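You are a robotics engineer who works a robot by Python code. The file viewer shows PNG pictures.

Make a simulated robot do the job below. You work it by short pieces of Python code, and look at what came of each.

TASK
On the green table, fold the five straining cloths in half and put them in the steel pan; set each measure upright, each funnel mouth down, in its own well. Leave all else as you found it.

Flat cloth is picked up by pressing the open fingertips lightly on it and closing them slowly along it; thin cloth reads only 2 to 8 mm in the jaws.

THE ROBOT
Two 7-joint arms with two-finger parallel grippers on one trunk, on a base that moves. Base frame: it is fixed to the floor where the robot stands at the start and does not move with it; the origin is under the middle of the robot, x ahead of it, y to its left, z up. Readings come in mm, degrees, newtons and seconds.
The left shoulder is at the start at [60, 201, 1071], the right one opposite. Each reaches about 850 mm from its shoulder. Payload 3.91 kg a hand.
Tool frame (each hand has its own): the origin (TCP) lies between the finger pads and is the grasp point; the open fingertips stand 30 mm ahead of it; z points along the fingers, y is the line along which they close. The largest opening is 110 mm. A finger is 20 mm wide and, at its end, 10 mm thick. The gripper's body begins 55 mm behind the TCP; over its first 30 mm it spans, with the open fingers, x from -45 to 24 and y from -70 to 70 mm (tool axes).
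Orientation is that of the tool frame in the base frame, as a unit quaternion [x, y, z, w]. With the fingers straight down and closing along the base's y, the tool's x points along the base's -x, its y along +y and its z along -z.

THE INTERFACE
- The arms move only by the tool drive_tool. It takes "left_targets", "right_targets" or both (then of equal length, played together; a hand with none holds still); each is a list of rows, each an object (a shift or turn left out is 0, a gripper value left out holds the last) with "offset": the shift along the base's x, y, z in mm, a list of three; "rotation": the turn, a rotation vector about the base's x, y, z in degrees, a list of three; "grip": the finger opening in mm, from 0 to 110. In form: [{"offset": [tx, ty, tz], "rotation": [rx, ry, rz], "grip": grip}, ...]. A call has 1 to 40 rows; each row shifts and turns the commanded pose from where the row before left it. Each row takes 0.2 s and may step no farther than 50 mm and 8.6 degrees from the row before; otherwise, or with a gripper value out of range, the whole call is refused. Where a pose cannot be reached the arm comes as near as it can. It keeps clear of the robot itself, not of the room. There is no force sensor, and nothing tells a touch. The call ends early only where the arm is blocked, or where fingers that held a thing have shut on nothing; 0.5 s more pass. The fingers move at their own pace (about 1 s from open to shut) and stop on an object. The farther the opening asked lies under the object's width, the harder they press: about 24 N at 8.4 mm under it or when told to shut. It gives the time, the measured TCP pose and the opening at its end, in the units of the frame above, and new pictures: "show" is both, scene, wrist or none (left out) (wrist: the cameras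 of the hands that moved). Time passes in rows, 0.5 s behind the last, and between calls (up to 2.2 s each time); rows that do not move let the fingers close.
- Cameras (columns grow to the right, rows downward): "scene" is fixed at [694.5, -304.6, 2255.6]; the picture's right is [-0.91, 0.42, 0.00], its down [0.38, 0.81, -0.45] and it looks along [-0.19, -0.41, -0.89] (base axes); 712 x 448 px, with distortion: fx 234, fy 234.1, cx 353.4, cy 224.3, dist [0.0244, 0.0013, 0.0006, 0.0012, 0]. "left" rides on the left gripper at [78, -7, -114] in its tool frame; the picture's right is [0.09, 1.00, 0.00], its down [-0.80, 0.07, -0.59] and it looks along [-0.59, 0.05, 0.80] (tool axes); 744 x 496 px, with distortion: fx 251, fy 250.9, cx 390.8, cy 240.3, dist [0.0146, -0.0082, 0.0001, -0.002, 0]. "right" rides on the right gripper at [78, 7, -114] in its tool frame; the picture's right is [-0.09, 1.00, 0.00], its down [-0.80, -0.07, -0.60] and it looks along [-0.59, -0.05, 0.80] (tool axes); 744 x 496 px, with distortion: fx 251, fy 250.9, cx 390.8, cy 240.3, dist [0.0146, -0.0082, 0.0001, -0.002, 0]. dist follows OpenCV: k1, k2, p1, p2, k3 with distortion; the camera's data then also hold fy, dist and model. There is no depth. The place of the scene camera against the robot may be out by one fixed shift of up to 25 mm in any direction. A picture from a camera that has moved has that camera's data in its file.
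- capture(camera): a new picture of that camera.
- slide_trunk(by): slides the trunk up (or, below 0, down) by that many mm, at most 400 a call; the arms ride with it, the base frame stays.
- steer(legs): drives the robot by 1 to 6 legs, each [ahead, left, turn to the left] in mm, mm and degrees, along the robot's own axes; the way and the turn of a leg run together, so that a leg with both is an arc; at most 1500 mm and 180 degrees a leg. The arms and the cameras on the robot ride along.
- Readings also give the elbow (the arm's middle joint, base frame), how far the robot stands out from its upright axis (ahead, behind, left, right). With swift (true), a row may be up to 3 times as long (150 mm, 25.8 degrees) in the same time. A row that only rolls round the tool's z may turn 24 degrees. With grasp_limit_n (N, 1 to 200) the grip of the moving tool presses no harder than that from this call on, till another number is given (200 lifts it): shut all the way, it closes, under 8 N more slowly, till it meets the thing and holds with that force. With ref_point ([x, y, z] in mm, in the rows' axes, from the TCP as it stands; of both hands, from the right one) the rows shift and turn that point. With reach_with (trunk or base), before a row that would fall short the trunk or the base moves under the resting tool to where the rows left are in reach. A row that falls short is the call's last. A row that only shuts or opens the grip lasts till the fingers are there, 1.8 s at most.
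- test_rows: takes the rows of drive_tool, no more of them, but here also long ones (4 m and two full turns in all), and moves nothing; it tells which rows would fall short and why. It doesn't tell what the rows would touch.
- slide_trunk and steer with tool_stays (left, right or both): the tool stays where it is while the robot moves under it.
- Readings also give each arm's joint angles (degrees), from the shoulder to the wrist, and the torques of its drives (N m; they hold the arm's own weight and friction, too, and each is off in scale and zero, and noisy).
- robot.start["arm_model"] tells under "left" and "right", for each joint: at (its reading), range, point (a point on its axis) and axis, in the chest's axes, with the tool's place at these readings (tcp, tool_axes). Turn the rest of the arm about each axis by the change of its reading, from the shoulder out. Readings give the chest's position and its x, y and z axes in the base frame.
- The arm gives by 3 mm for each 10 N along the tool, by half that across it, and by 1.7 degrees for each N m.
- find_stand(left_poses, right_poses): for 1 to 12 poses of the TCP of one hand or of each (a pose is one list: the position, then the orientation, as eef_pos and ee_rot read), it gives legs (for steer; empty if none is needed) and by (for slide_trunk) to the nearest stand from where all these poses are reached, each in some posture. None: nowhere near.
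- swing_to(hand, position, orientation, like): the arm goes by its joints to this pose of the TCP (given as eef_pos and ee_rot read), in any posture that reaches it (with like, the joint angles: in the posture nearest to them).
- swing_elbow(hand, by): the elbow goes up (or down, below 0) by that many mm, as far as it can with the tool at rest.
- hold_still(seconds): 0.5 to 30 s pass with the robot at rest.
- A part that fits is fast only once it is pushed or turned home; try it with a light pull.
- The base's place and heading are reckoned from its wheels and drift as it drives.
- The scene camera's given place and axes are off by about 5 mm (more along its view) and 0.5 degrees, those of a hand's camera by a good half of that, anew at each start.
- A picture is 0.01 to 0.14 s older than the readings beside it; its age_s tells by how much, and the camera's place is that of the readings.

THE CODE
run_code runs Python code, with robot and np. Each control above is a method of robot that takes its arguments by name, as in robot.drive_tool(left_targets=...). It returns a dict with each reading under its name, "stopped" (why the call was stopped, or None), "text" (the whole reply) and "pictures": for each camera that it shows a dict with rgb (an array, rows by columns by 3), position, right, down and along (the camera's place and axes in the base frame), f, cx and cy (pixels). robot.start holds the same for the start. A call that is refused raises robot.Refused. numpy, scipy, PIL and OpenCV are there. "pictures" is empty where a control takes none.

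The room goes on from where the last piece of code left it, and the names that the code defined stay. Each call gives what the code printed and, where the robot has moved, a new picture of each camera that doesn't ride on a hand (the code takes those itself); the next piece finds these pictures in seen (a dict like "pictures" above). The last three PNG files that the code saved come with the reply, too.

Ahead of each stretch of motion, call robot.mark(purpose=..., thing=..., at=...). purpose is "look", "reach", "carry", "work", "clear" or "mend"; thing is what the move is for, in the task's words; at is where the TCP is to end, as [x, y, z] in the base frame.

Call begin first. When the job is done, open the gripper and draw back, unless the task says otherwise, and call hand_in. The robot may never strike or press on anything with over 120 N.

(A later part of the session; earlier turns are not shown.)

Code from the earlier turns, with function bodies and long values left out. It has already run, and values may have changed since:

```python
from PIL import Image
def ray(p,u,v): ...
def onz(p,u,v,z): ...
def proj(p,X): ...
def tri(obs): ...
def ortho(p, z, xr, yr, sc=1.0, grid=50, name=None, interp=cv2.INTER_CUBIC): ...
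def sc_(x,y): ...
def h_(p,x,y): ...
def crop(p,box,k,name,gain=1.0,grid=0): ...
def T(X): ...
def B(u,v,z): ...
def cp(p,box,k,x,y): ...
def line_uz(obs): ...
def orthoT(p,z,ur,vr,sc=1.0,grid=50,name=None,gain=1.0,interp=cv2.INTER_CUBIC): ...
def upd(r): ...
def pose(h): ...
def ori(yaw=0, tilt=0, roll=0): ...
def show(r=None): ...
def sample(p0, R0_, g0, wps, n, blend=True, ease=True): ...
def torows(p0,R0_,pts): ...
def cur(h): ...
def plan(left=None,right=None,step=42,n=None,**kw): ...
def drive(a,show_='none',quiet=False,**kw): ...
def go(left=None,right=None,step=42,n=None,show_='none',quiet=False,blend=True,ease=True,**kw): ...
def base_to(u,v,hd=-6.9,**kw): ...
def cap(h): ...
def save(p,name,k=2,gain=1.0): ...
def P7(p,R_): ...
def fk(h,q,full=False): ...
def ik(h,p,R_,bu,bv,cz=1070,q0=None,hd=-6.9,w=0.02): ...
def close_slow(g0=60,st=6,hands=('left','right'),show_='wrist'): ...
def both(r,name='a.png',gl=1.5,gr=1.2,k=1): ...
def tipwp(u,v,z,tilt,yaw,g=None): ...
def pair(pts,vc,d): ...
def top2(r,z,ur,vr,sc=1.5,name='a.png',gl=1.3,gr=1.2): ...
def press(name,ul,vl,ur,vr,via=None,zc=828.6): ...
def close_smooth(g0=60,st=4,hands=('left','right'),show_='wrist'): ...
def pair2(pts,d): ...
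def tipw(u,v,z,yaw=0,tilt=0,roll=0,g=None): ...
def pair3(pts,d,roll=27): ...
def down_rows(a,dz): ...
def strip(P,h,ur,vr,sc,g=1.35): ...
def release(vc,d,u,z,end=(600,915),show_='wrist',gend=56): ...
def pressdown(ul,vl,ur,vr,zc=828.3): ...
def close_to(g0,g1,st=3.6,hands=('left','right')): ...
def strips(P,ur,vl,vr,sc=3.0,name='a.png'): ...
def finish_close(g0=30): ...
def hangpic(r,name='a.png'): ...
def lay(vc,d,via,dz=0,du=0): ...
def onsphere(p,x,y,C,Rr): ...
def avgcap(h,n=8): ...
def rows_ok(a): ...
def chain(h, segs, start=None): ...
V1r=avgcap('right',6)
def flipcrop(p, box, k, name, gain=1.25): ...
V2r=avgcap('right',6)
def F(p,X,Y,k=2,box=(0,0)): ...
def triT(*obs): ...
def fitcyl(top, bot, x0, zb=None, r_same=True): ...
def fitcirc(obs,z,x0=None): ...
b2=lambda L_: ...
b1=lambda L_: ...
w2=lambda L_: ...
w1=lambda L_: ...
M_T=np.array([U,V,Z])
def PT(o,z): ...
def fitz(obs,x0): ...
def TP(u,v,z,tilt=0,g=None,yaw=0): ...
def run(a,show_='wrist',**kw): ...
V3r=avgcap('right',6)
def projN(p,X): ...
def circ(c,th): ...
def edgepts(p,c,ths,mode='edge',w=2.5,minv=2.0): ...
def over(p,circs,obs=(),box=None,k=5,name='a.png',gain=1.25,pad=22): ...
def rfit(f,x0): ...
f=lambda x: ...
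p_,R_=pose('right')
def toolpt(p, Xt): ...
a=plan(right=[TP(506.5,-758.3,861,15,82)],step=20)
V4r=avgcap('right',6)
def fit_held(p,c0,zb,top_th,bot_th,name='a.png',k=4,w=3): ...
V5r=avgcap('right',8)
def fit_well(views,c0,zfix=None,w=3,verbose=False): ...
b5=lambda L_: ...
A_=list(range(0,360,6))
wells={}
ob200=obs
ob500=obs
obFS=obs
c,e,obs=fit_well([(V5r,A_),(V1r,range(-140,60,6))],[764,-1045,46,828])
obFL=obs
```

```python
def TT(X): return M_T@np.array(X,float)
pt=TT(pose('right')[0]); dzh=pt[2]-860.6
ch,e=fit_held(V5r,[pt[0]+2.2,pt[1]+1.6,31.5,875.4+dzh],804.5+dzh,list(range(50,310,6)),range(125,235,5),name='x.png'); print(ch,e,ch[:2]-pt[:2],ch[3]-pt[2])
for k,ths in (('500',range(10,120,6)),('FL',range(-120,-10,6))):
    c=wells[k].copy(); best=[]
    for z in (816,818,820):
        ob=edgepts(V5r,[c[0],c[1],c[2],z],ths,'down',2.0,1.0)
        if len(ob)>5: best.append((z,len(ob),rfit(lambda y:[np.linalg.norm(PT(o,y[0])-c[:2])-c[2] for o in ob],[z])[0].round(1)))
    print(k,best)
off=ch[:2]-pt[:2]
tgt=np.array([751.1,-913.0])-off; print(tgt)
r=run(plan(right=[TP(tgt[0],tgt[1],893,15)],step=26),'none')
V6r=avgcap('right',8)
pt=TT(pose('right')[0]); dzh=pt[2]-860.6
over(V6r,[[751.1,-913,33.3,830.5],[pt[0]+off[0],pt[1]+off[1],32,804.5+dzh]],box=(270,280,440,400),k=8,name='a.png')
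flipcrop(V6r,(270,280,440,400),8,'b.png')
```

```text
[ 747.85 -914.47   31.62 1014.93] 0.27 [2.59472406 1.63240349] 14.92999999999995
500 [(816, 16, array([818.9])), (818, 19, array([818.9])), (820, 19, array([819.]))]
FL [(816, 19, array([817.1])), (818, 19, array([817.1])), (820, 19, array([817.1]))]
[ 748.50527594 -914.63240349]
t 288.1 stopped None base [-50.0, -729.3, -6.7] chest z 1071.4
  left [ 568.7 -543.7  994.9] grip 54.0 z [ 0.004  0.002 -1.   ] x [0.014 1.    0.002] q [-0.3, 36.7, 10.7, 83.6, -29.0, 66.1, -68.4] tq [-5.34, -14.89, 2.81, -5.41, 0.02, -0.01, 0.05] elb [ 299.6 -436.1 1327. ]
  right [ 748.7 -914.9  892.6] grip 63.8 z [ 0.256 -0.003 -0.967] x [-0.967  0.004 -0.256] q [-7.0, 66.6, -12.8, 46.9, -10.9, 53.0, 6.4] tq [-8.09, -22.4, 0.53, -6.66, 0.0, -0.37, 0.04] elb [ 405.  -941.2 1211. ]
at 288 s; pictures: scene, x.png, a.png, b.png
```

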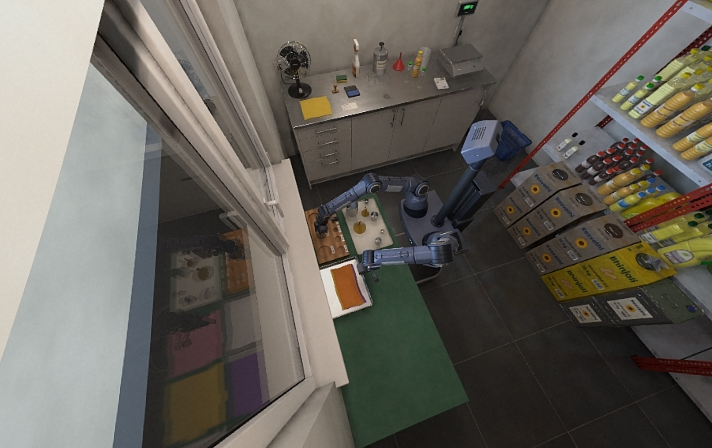

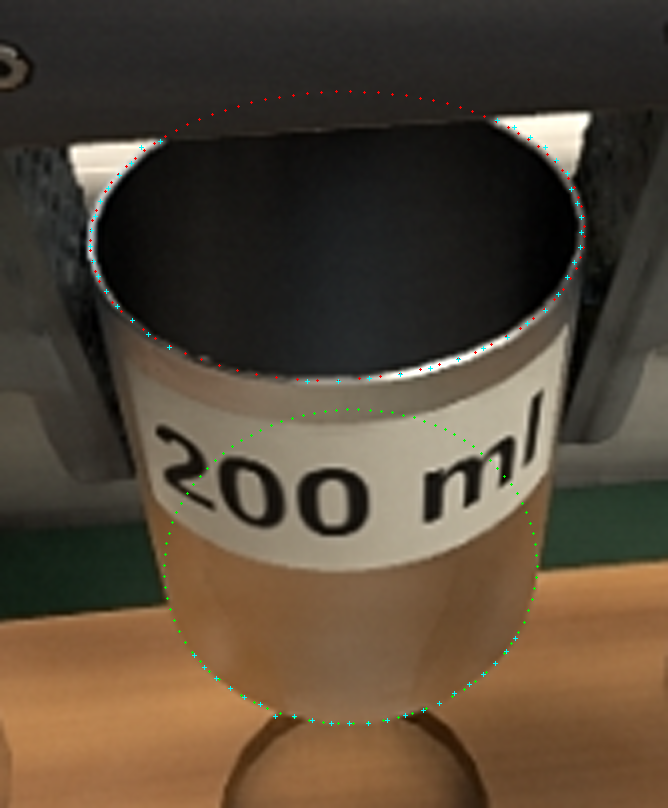

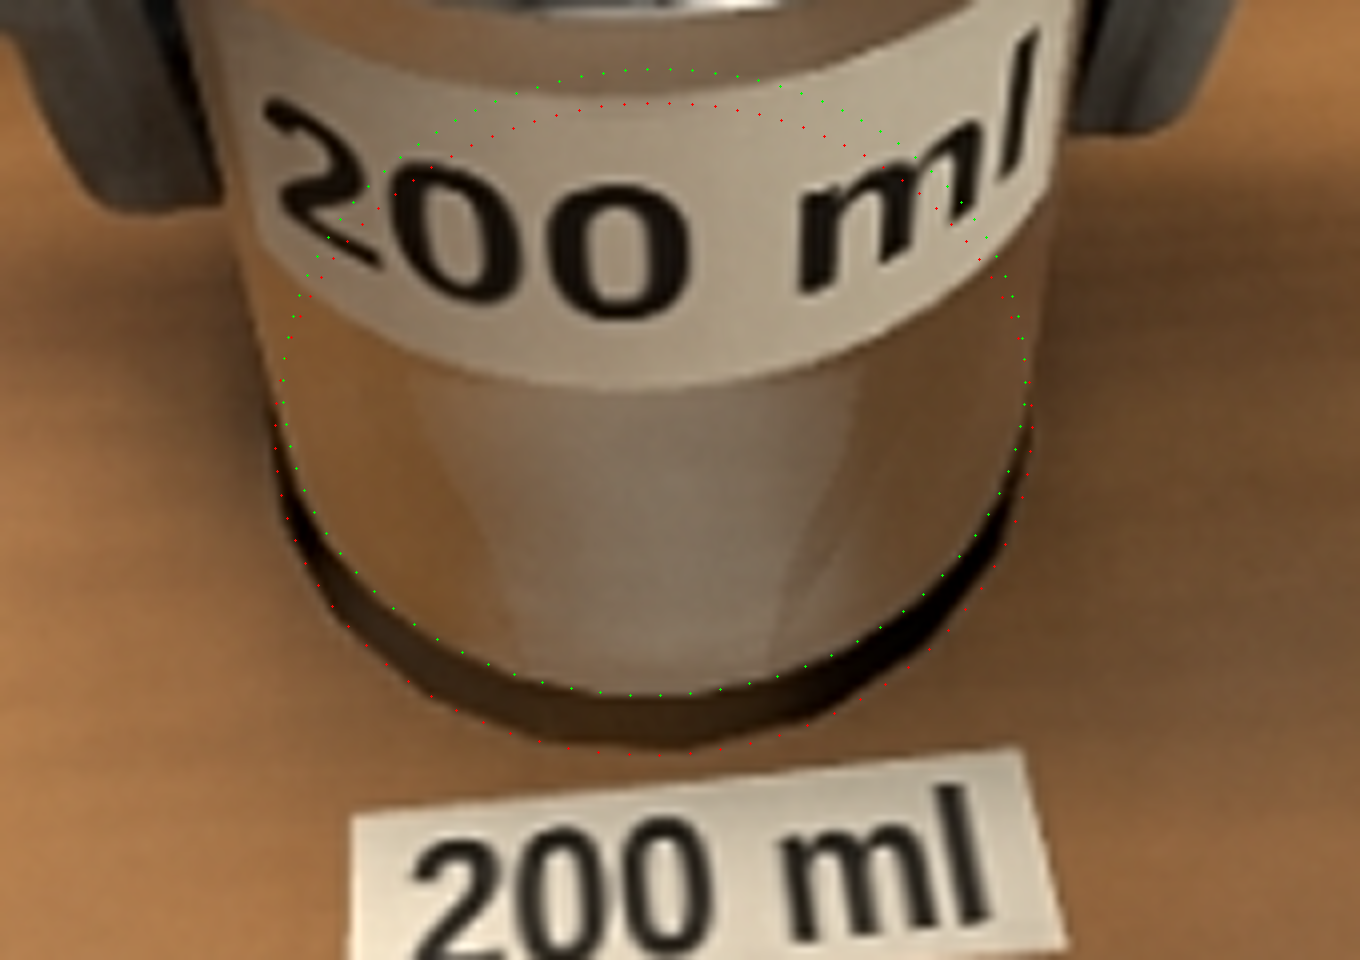

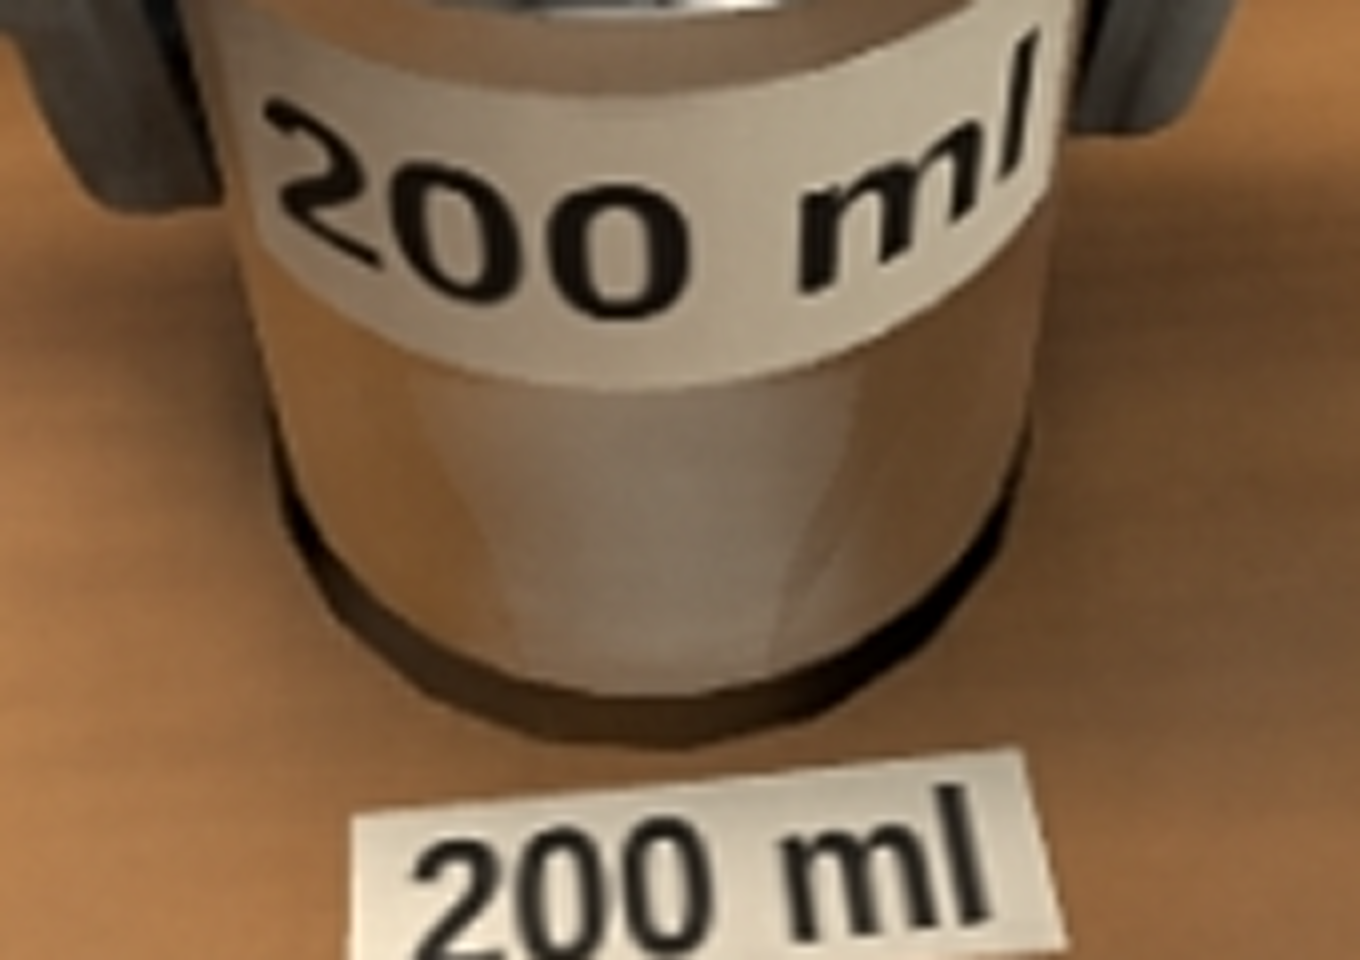

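```python
r=run(plan(right=[TP(tgt[0]+0.2,tgt[1]+0.2,874.6,15)],step=6),'none')
V7r=avgcap('right',4)
pt=TT(pose('right')[0]); dzh=pt[2]-860.6
over(V7r,[[751.1,-913,33.3,830.5],[pt[0]+off[0],pt[1]+off[1],31.6,875.4+dzh]],box=(260,200,450,400),k=5,name='a.png')
```

```text
t 289.3 stopped None base [-50.0, -729.3, -6.7] chest z 1071.4
  left [ 568.9 -543.8  994.9] grip 54.0 z [ 0.004  0.002 -1.   ] x [0.014 1.    0.002] q [-0.3, 36.7, 10.7, 83.6, -29.0, 66.1, -68.4] tq [-5.31, -14.97, 2.86, -5.14, 0.0, -0.03, 0.06] elb [ 299.6 -436.2 1326. ]
  right [ 748.4 -914.8  874.7] grip 63.8 z [ 0.256 -0.003 -0.967] x [-0.967  0.004 -0.256] q [-6.4, 68.1, -12.8, 47.2, -10.9, 51.1, 6.4] tq [-7.28, -21.94, 0.14, -6.13, -0.03, -0.38, 0.04] elb [ 409.  -940.7 1202. ]
at 289 s; pictures: scene, a.png
```

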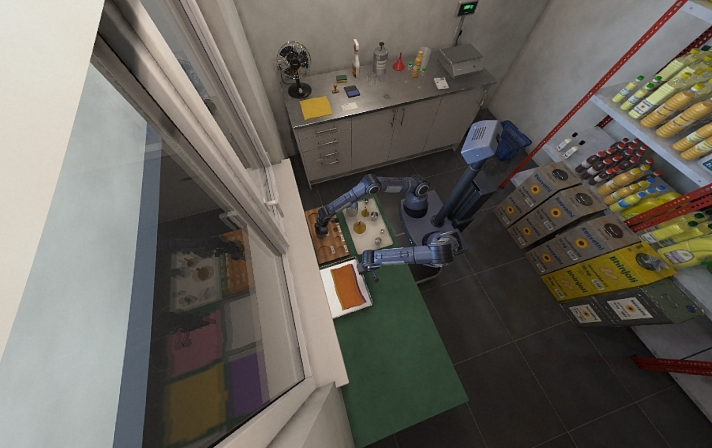

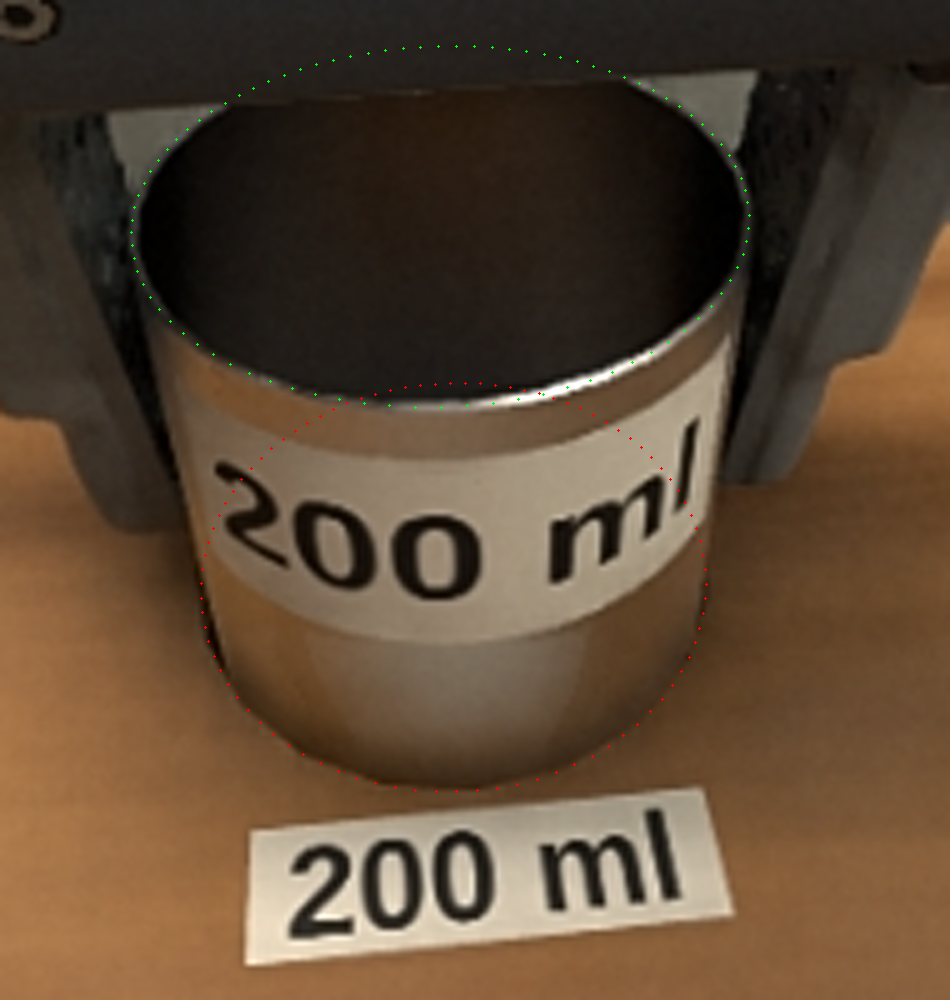

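```python
c=np.array([496,-1027,42,899.8])
for it in range(3):
    o2=edgepts(V2r,c,range(0,360,6),'ridge',3 if it==0 else 2); o3=edgepts(V3r,c,range(0,360,6),'ridge',5 if it==0 else 2.5)
    c,e=rfit(lambda x:[np.linalg.norm(PT(o,x[3])-x[:2])-x[2] for o in o2+o3],c)
print(c.round(1),e,len(o2),len(o3)); c500=c
robot.mark(purpose='clear',thing='200 ml measure',at=[float(x) for x in B(738,-915,935)])
a={'right_targets':[{'grip':82.0}]+chain('right',[([TP(746,-914.6,905,15,82),TP(736,-916,936,15,84)],3,False)],start=(*cur('right'),82.0))}
r=run(a,'none',quiet=True)
V8r=avgcap('right',4)
robot.mark(purpose='reach',thing='500 ml measure',at=[float(x) for x in B(c[0]-2,c[1]-1.6,884)])
r=run(plan(right=[TP(620,-975,965,15,98),TP(c[0]-5,c[1]-1.6,c[3]+44,15,106)],step=40),'none')
V9r=avgcap('right',6)
flipcrop(V8r,(230,200,480,420),4,'a.png')
flipcrop(V9r,(0,100,744,496),2,'b.png')
```

```text
[  496.1 -1025.8    42.3   901.2] 0.21028261544165916 60 24
t 293.0 stopped None base [-50.0, -729.3, -6.7] chest z 1071.4
  left [ 568.8 -544.1  995. ] grip 54.0 z [ 0.004  0.002 -1.   ] x [0.014 1.    0.002] q [-0.3, 36.9, 10.6, 83.3, -29.0, 66.2, -68.5] tq [-5.43, -14.75, 2.73, -5.41, -0.01, -0.07, 0.09] elb [ 300.6 -436.  1326. ]
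  right [  490.8 -1028.1   945.6] grip 105.3 z [ 0.264  0.002 -0.965] x [-0.965  0.003 -0.264] q [-5.1, 21.4, -19.6, 113.2, -18.4, 28.0, 0.3] tq [-3.14, -9.67, 0.84, -4.43, 0.0, -0.21, 0.02] elb [  220.1 -1028.   1371. ]
at 293 s; pictures: scene, a.png, b.png
```

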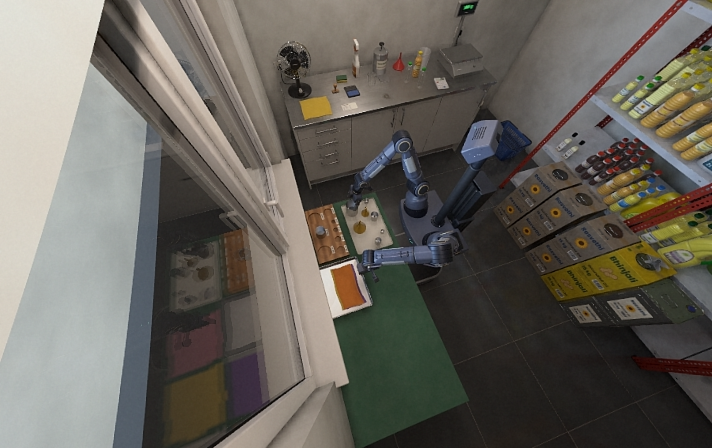

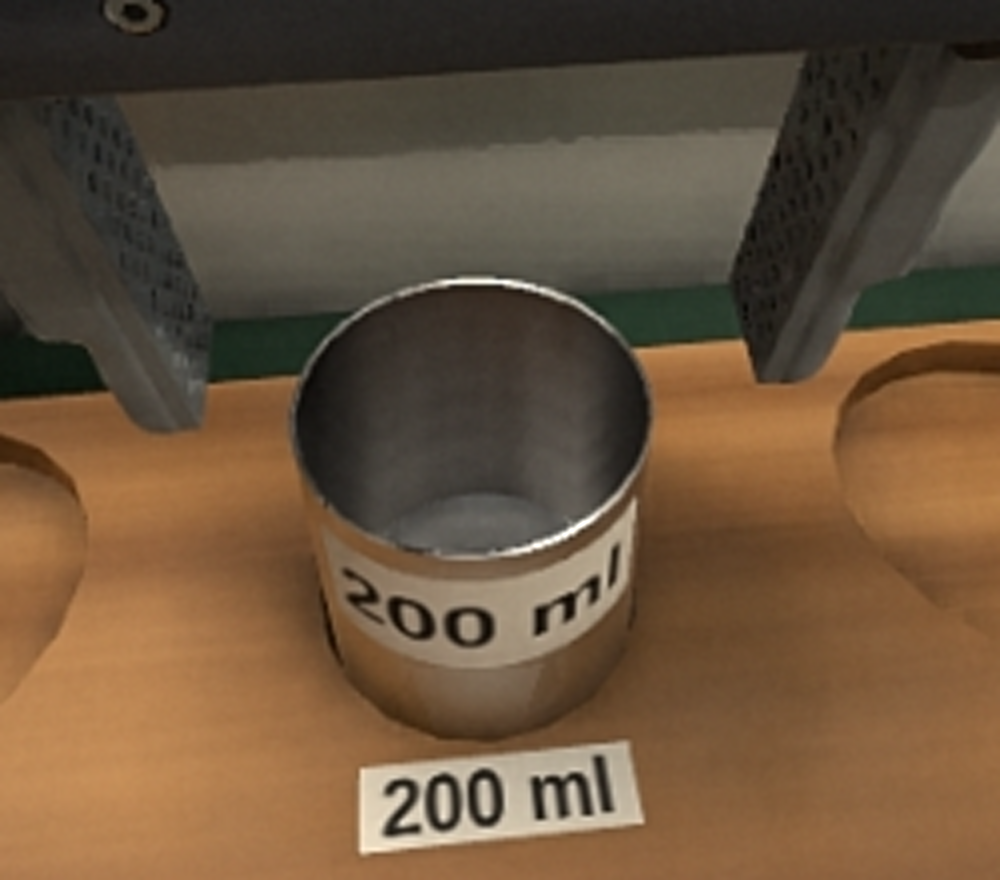

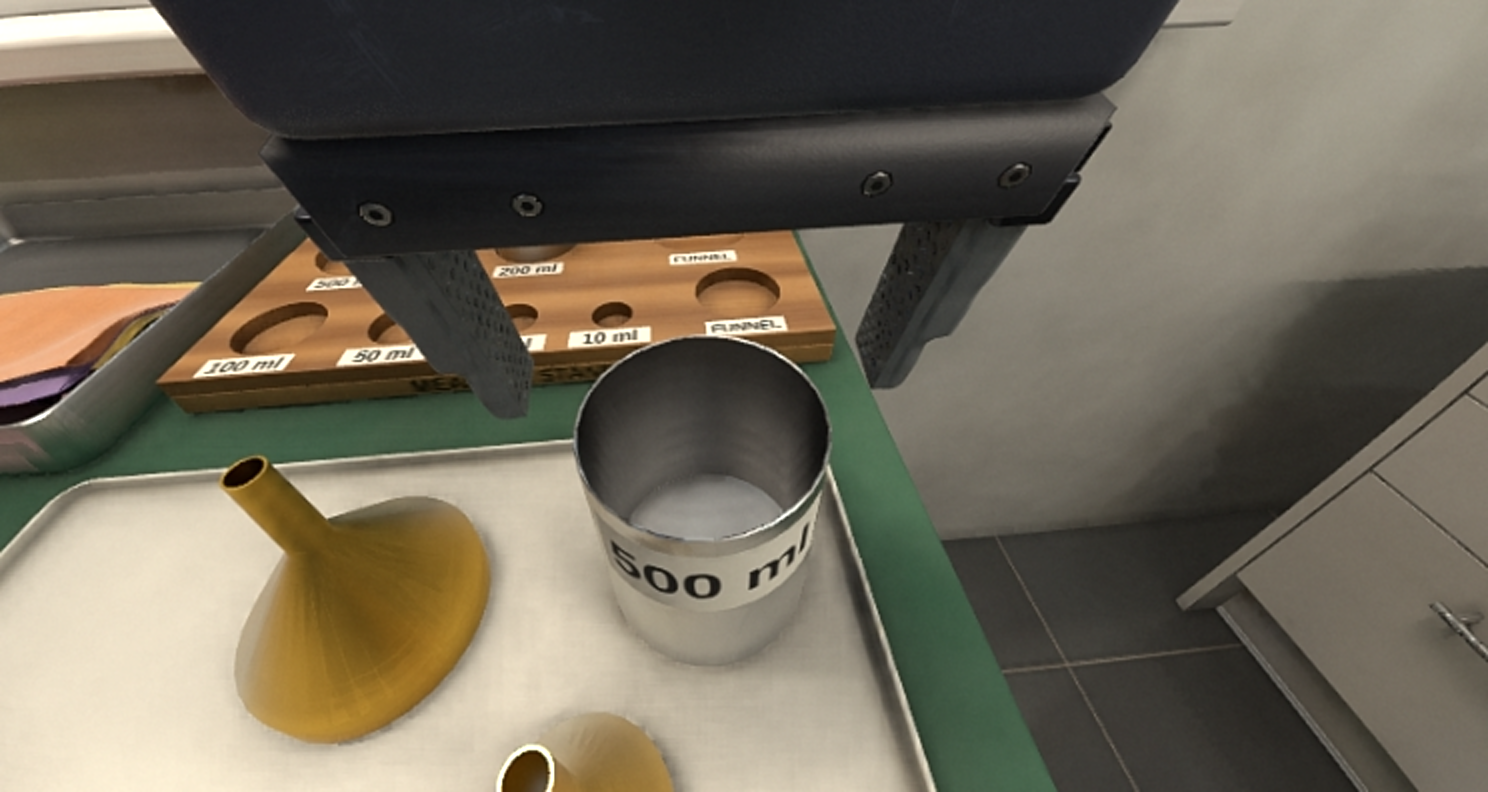

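```python
def fit_rim(views,c0,w=3,n=3):
    c=np.array(c0,float)
    for it in range(n):
        ob=[]
        for p,th in views: ob+=edgepts(p,c,th,'ridge',w)
        c,e=rfit(lambda x:[np.linalg.norm(PT(o,x[3])-x[:2])-x[2] for o in ob],c); w=2
    return c.round(2),round(e,2),ob
c,e,ob=fit_rim([(V9r,A_),(V2r,A_),(V3r,A_)],c500,4); print(c,e)
c9,e=fit_held(V9r,c,804.5,A_,range(125,235,5),name='x.png'); print(c9,e)
c500=c9
assert abs(c9[0]-496)<3 and abs(c9[1]+1026)<3
a=plan(right=[TP(c9[0]-2,c9[1]-1.6,887,15,104)],step=20)
a['right_targets']+=[{'grip':72.0},{}]
r=run(a,'none',grasp_limit_n=24)
V10r=avgcap('right',6); g500=TT(pose('right')[0])
ch,e=fit_held(V10r,c9,804.5,list(range(60,300,6)),range(125,235,5),name='a.png'); print(ch,e,ch[:2]-g500[:2])
```

```text
[  496.2  -1026.31    42.35   900.84] 0.34
[  496.16 -1026.42    42.26   900.84] 0.36
t 295.3 stopped None base [-50.0, -729.3, -6.7] chest z 1071.4
  left [ 568.8 -544.1  995. ] grip 54.0 z [ 0.004  0.002 -1.   ] x [0.014 1.    0.002] q [-0.3, 36.9, 10.6, 83.4, -29.0, 66.2, -68.5] tq [-5.31, -15.02, 2.88, -5.25, 0.02, -0.03, 0.05] elb [ 300.6 -436.  1326. ]
  right [  493.3 -1028.6   887.5] grip 85.9 z [ 0.26  -0.001 -0.966] x [-0.966  0.003 -0.26 ] q [-1.2, 30.1, -19.3, 114.1, -17.9, 17.9, -0.4] tq [-3.99, -12.29, 0.75, -3.78, 0.04, -0.3, 0.04] elb [  266.4 -1027.4  1348. ]
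[  496.53 -1026.77    42.38   900.74] 0.21 [3.18642071 1.81092184]
at 295 s; pictures: scene, x.png, a.png
```

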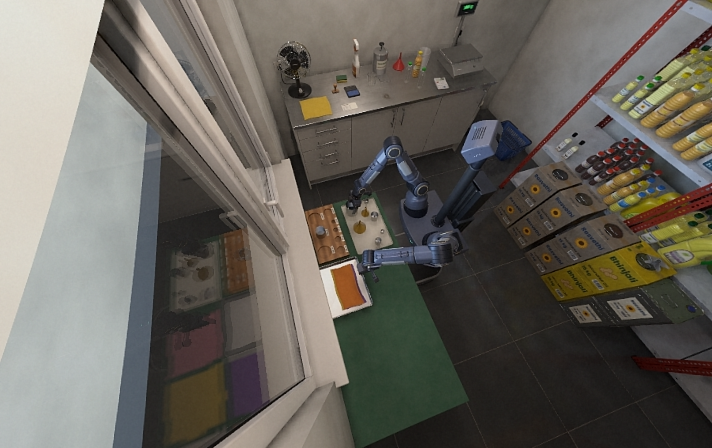

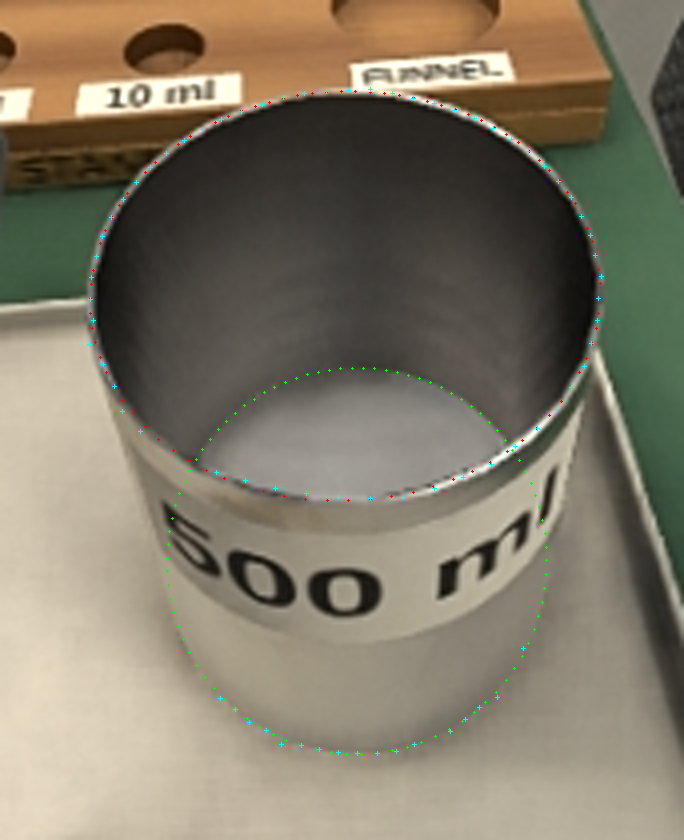

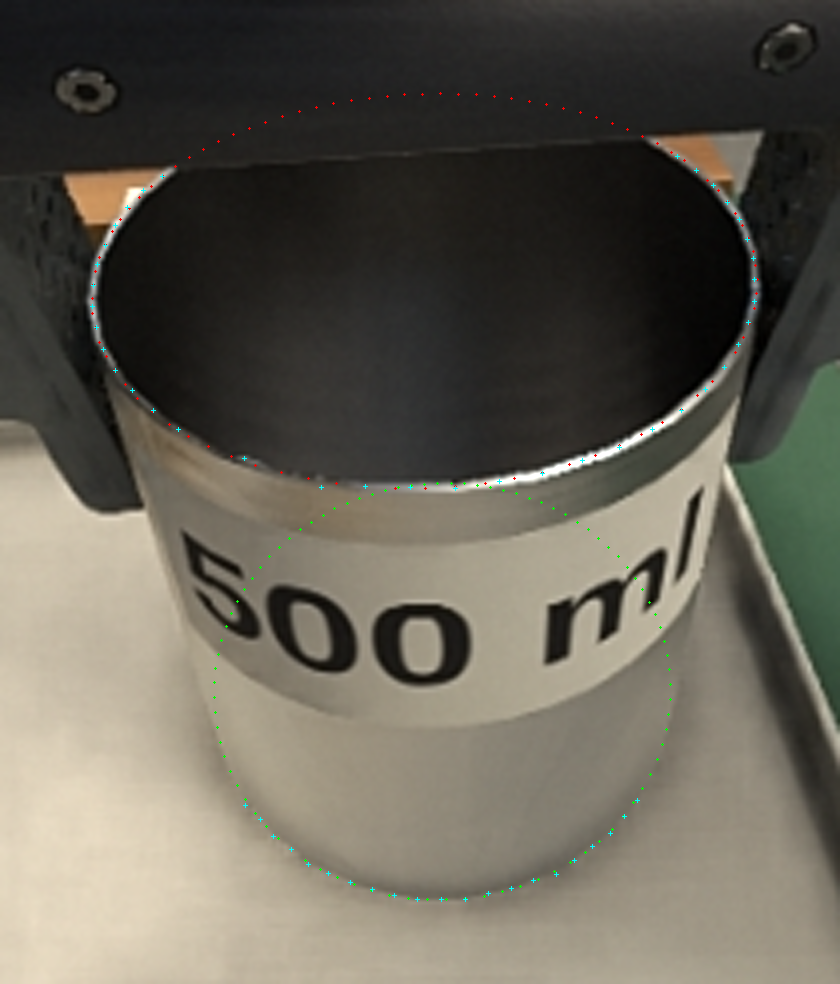

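```python
off=ch[:2]-g500[:2]; wc=np.array([761.9,-782.9]); tgt=wc-off; print(tgt)
zfloor=g500[2]+14.0
robot.mark(purpose='carry',thing='500 ml measure to its well',at=[float(x) for x in B(*tgt,zfloor)])
a=plan(right=[TP(496,-1028,925,15),TP(545,-1005,946,15),TP(612,-935,948,15),TP(672,-820,945,15),TP(738,-786,934,15),TP(*tgt,zfloor+19,15)],step=34)
r=run(a,'none')
def check(name,wc,rw,off,g,rc,zt,zb=804.5,k=6,top_th=range(60,300,6)):
    p=avgcap('right',8); pt=TT(pose('right')[0]); dzh=pt[2]-g[2]
    ch,e=fit_held(p,[pt[0]+off[0],pt[1]+off[1],rc-0.5,zt+dzh],zb+dzh,list(top_th),range(120,240,5),name=None,w=2.5)
    cb=np.array([ch[0],ch[1],rc,zb+dzh]); ob=edgepts(p,cb,range(105,255,5),'edge',1.5,1.0)
    cb2,e2=rfit(lambda x:[np.linalg.norm(PT(o,zb+dzh)-x[:2])-rc for o in ob],cb[:2])
    ow=edgepts(p,[*wc,rw,830.5],range(115,245,5),'up',2.0,1.0)
    cw,e3=rfit(lambda x:[np.linalg.norm(PT(o,830.5)-x[:2])-rw for o in ow],wc)
    print('held',ch,e,'bottom',cb2.round(2),round(e2,2),'z',round(zb+dzh,1),'well',cw.round(2),round(e3,2),len(ow),'shift',(cw-cb2).round(2))
    over(p,[[*cw,rw,830.5],[*cb2,rc,zb+dzh]],ob+ow,k=k,name=name)
    return p,cw-cb2
V11r,sh=check('a.png',wc,44.3,off,g500,42.95,900.8)
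```

```text
[ 758.71357929 -784.71092184]
t 298.5 stopped None base [-50.0, -729.3, -6.8] chest z 1071.4
  left [ 568.8 -543.5  994.8] grip 54.0 z [ 0.004  0.002 -1.   ] x [0.014 1.    0.002] q [-0.3, 36.7, 10.7, 83.7, -29.0, 66.1, -68.4] tq [-5.21, -15.12, 2.88, -5.15, 0.05, 0.0, 0.03] elb [ 299.6 -436.2 1327. ]
  right [ 758.8 -784.5  920.1] grip 85.9 z [ 0.258 -0.001 -0.966] x [-0.966  0.003 -0.258] q [-17.8, 75.1, -13.3, 32.6, -11.3, 63.0, 17.3] tq [-8.42, -24.28, 0.32, -7.42, -0.09, -0.45, 0.06] elb [ 408.  -866.3 1187. ]
held [ 761.84 -782.93   42.32  933.38] 0.17 bottom [ 761.95 -783.03] 0.14 z 837.1 well [ 762.17 -782.85] 0.14 26 shift [0.22 0.18]
at 299 s; pictures: scene, a.png
```

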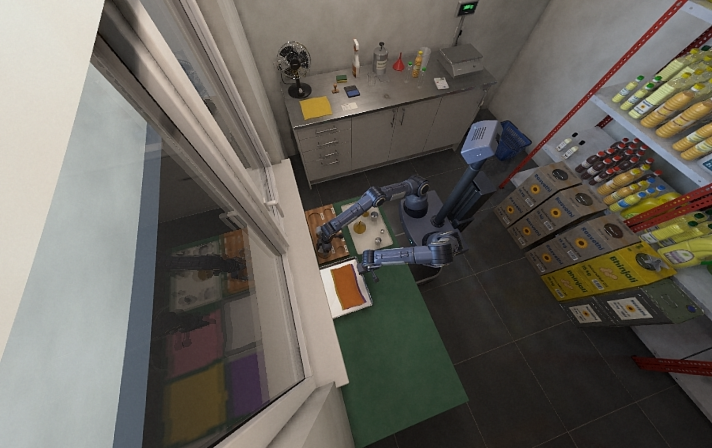

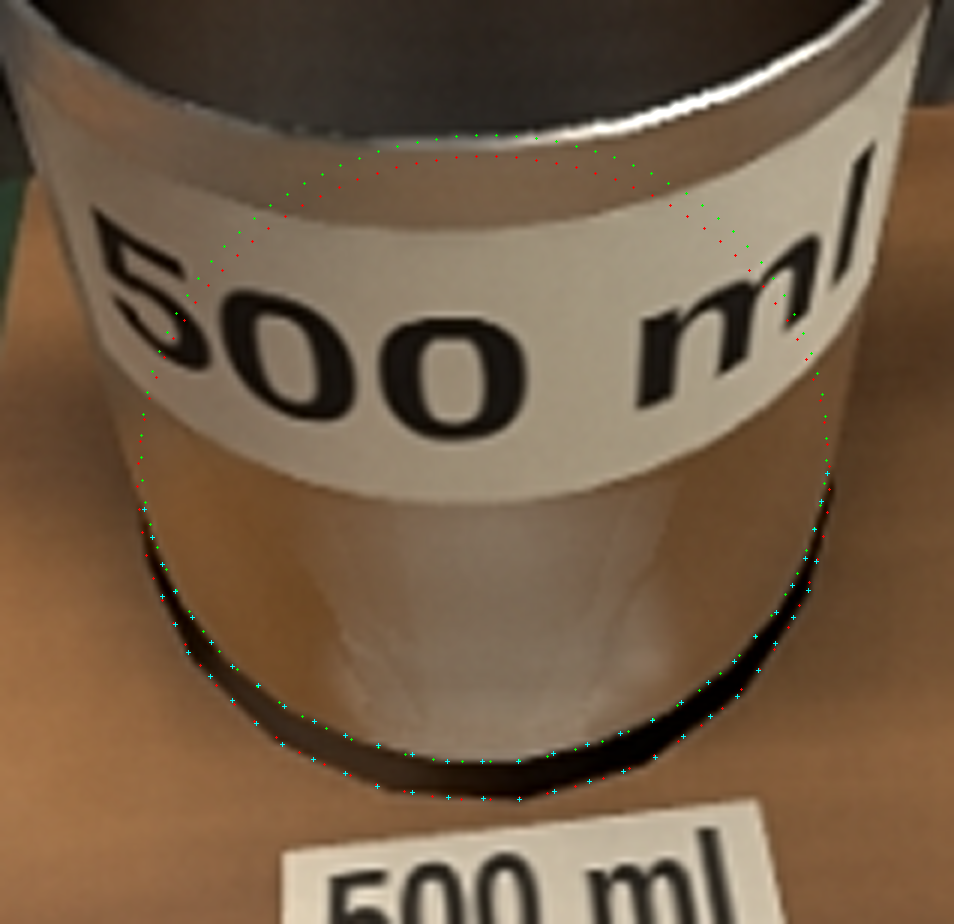

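```python
r=run(plan(right=[TP(tgt[0]+sh[0],tgt[1]+sh[1],zfloor,15)],step=6),'none')
V12r=avgcap('right',4)
pt=TT(pose('right')[0]); dzh=pt[2]-g500[2]
over(V12r,[[*wc,44.3,830.5],[pt[0]+off[0],pt[1]+off[1],42.35,900.8+dzh]],box=(240,200,470,420),k=4,name='a.png')
# large funnel
stem=tri([F(V2r,621,224,3.5,(280,275)),F(V3r,1167,565),F(V9r,246,473,2,(0,100))]); print(TT(stem[0]),stem[1])
s0=TT(stem[0])
cs,e,ob=fit_rim([(V3r,range(0,360,12)),(V9r,range(0,360,12))],[s0[0],s0[1],6,s0[2]],2.5); print(cs,e)
im1,_=over(V3r,[cs,[cs[0],cs[1],44,804.5],[cs[0],cs[1],44,810],[cs[0],cs[1],7,866]],ob,k=4,name=None,box=(440,260,620,450))
im2,_=over(V9r,[cs,[cs[0],cs[1],44,804.5],[cs[0],cs[1],44,810],[cs[0],cs[1],7,866]],ob,k=4,name=None,box=(90,306,270,496))
Image.fromarray(np.hstack([im1,im2])).save('b.png')
```

```text
t 299.9 stopped None base [-50.0, -729.3, -6.7] chest z 1071.4
  left [ 568.8 -543.4  994.8] grip 54.0 z [ 0.004  0.002 -1.   ] x [0.014 1.    0.002] q [-0.3, 36.7, 10.7, 83.6, -29.0, 66.1, -68.4] tq [-5.36, -14.9, 2.79, -5.25, 0.01, -0.04, 0.06] elb [ 299.6 -436.2 1327. ]
  right [ 759.5 -784.5  902. ] grip 85.9 z [ 0.26  -0.001 -0.966] x [-0.966  0.003 -0.26 ] q [-17.3, 76.5, -13.4, 33.1, -11.3, 61.0, 17.4] tq [-7.64, -23.37, 0.35, -8.06, -0.02, -0.36, 0.02] elb [ 411.  -865.9 1179. ]
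[ 487.23440334 -886.58865449  904.32092193] [0.1, 0.2, 0.2]
[ 487.14 -886.33    5.59  905.02] 0.25
at 300 s; pictures: scene, a.png, b.png
```

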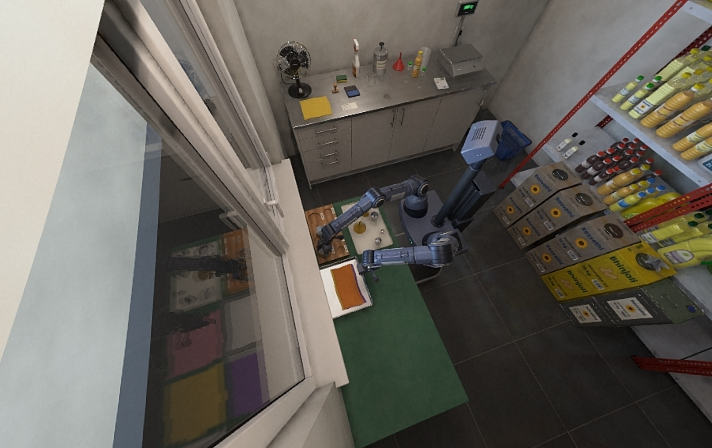

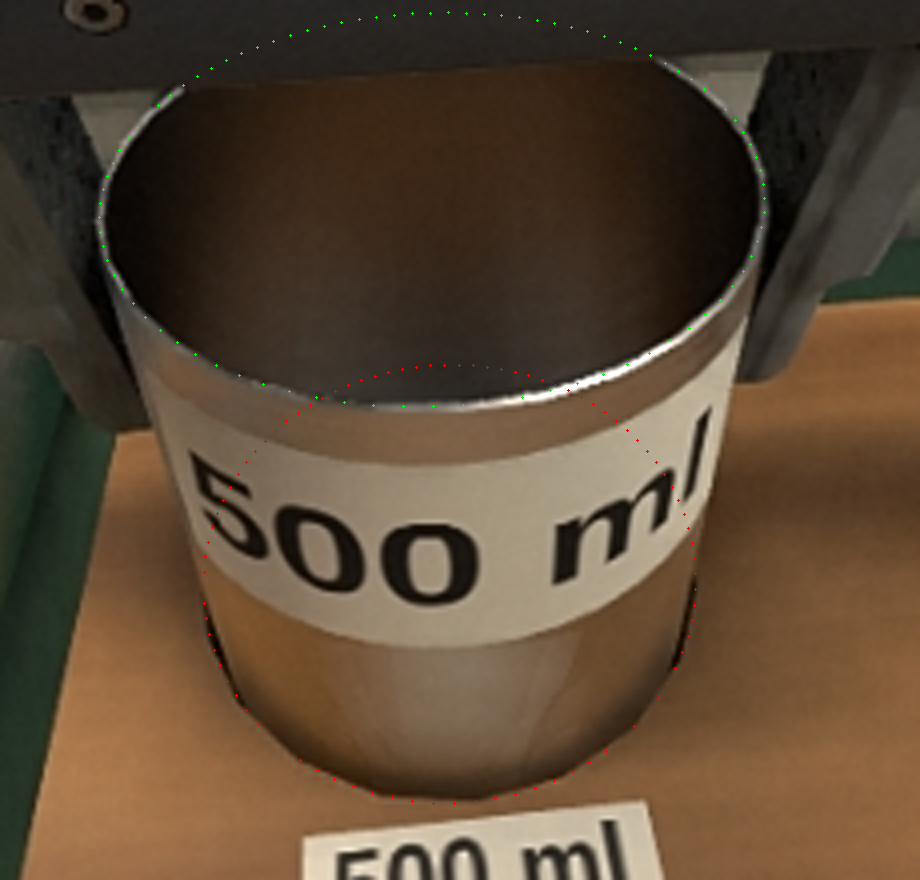

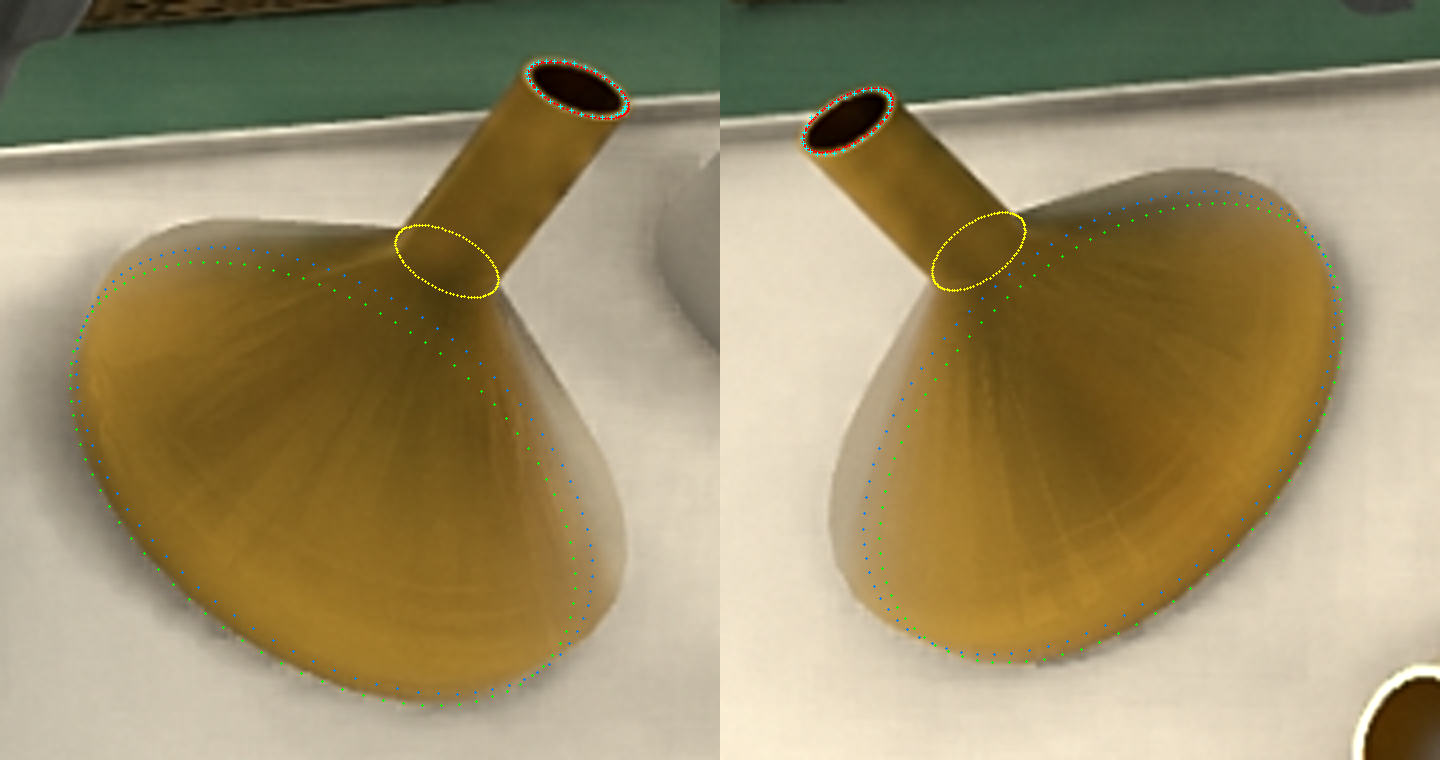

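```python
robot.mark(purpose='clear',thing='500 ml measure',at=[float(x) for x in B(725,-785,955)])
a={'right_targets':[{'grip':104.0}]+chain('right',[([TP(750,-784.6,928,15,104),TP(726,-786,958,15,102)],3,False)],start=(*cur('right'),104.0))}
r=run(a,'none',quiet=True)
V13r=avgcap('right',4)
flipcrop(V13r,(200,200,600,450),3,'b.png')
robot.mark(purpose='reach',thing='large funnel',at=[float(x) for x in B(483,-888,902)])
a=plan(right=[TP(600,-840,975,15,70),TP(490,-886,958,15,46),TP(482,-888.1,935,15,42),TP(483.2,-888.1,902,15,40)],step=34)
r=run(a,'none')
V14r=avgcap('right',4)
flipcrop(V14r,(230,200,480,440),4,'a.png')
```

```text
t 304.6 stopped None base [-50.1, -729.3, -6.8] chest z 1071.4
  left [ 568.6 -543.7  995. ] grip 54.0 z [ 0.004  0.002 -1.   ] x [0.014 1.    0.002] q [-0.3, 36.9, 10.6, 83.4, -29.0, 66.2, -68.5] tq [-5.31, -14.9, 2.72, -5.37, 0.04, 0.0, 0.06] elb [ 300.6 -436.  1326. ]
  right [ 482.4 -889.4  902.6] grip 41.0 z [ 0.258  0.002 -0.966] x [-0.966  0.001 -0.258] q [-29.2, 34.8, -25.6, 118.4, -23.5, 18.4, 28.2] tq [-4.46, -10.23, 0.17, -3.56, 0.03, -0.27, 0.13] elb [ 265.5 -936.9 1365. ]
at 305 s; pictures: scene, b.png, a.png
```

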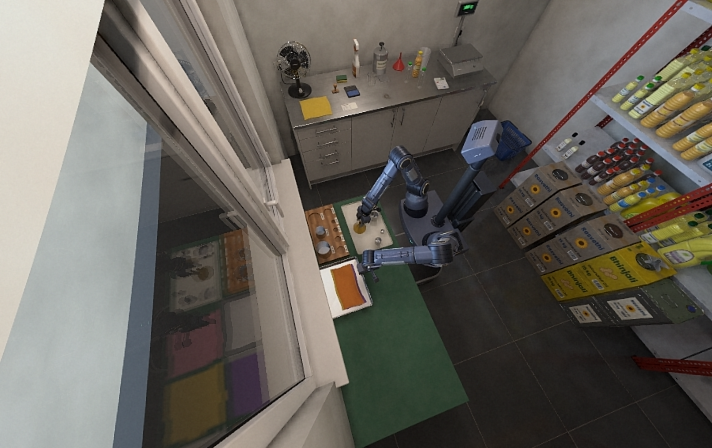

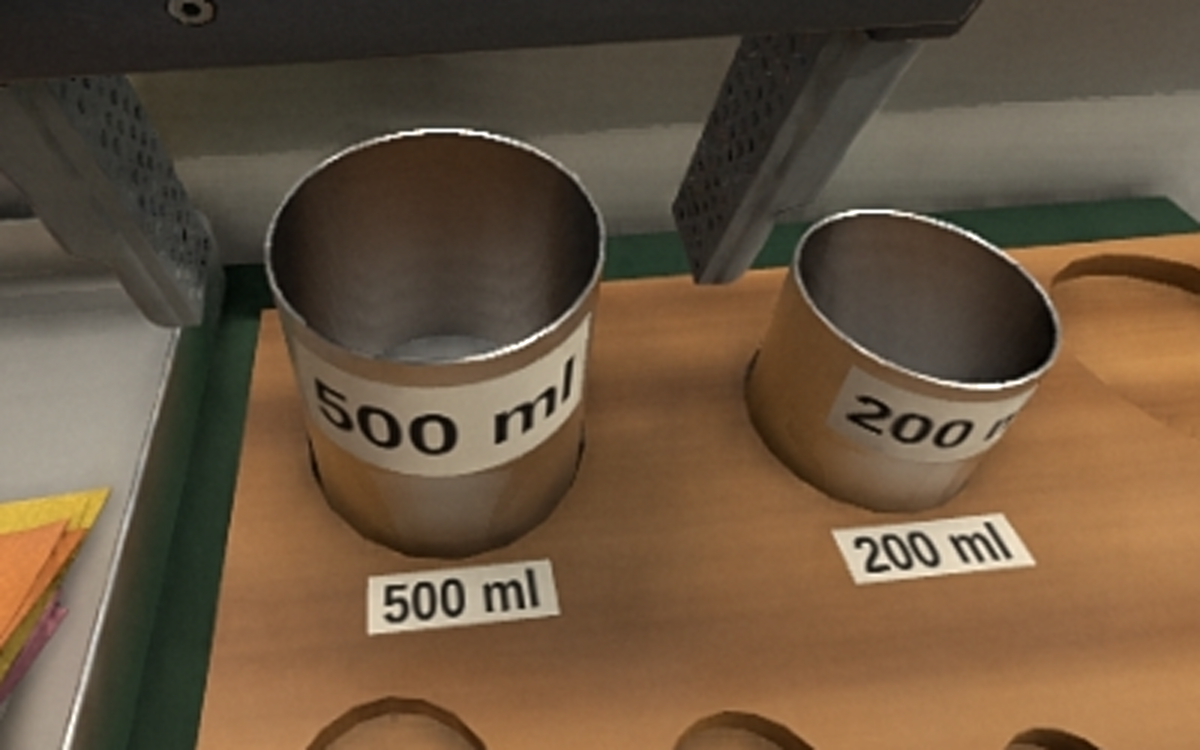

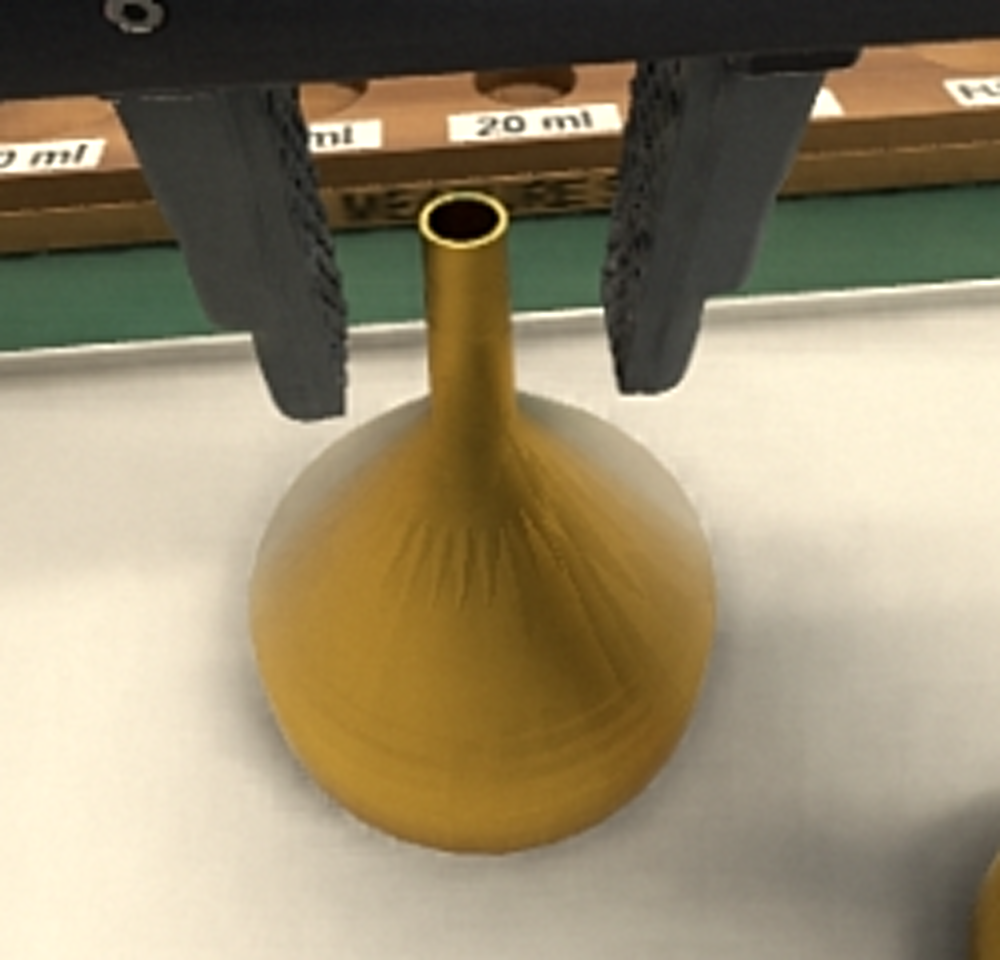

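```python
cs,e,ob=fit_rim([(V3r,range(0,360,12)),(V9r,range(0,360,12)),(V14r,range(0,360,12))],cs,2.5); print(cs,e)
a={'right_targets':[{'offset':[float(x) for x in B(0.6,1.0,-0.4)],'grip':26.0},{'grip':2.0},{}]}
r=run(a,'none',grasp_limit_n=20)
V15r=avgcap('right',6); gFL=TT(pose('right')[0])
def fit_base(p,c0,zb,rc=None,th=range(110,250,5),w=3):
    c=np.array(c0,float)
    for it in range(3):
        ob=edgepts(p,[c[0],c[1],c[2],zb],th,'edge',w,1.0)
        if rc is None: c,e=rfit(lambda x:[np.linalg.norm(PT(o,zb)-x[:2])-x[2] for o in ob],c)
        else:
            x,e=rfit(lambda x:[np.linalg.norm(PT(o,zb)-x[:2])-rc for o in ob],c[:2]); c=np.r_[x,rc]
        w=2
    return c.round(2),round(e,2),ob
print(fit_base(V14r,[487.1,-886.4,44],804.5)[:2],fit_base(V14r,[487.1,-886.4,44],804.5,44)[:2])
cb,e,ob=fit_base(V15r,[487.1,-886.4,44],804.5,44); print(cb,e,cb[:2]-gFL[:2])
over(V15r,[[*cb,804.5],cs],ob,box=(250,220,440,430),k=4,name='a.png')
```

```text
[ 487.09 -886.27    5.57  904.99] 0.23
t 306.5 stopped None base [-50.0, -729.3, -6.7] chest z 1071.4
  left [ 568.8 -543.6  994.8] grip 54.0 z [ 0.004  0.002 -1.   ] x [0.014 1.    0.002] q [-0.3, 36.9, 10.6, 83.4, -29.0, 66.2, -68.5] tq [-5.34, -15.0, 2.84, -5.2, 0.02, -0.03, 0.07] elb [ 300.6 -436.  1326. ]
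  right [ 483.5 -887.8  902.4] grip 12.9 z [ 0.256  0.001 -0.967] x [-0.967  0.001 -0.256] q [-29.2, 35.1, -25.4, 118.0, -23.3, 18.8, 28.2] tq [-3.12, -10.33, 0.18, -2.52, 0.11, 0.02, 0.04] elb [ 266.4 -935.8 1364. ]
(array([ 485.95, -886.23,   42.98]), 0.19) (array([ 487.16, -886.19,   44.  ]), 0.32)
[ 487.7  -886.08   44.  ] 0.26 [4.23512417 1.76844081]
at 307 s; pictures: scene, a.png
```

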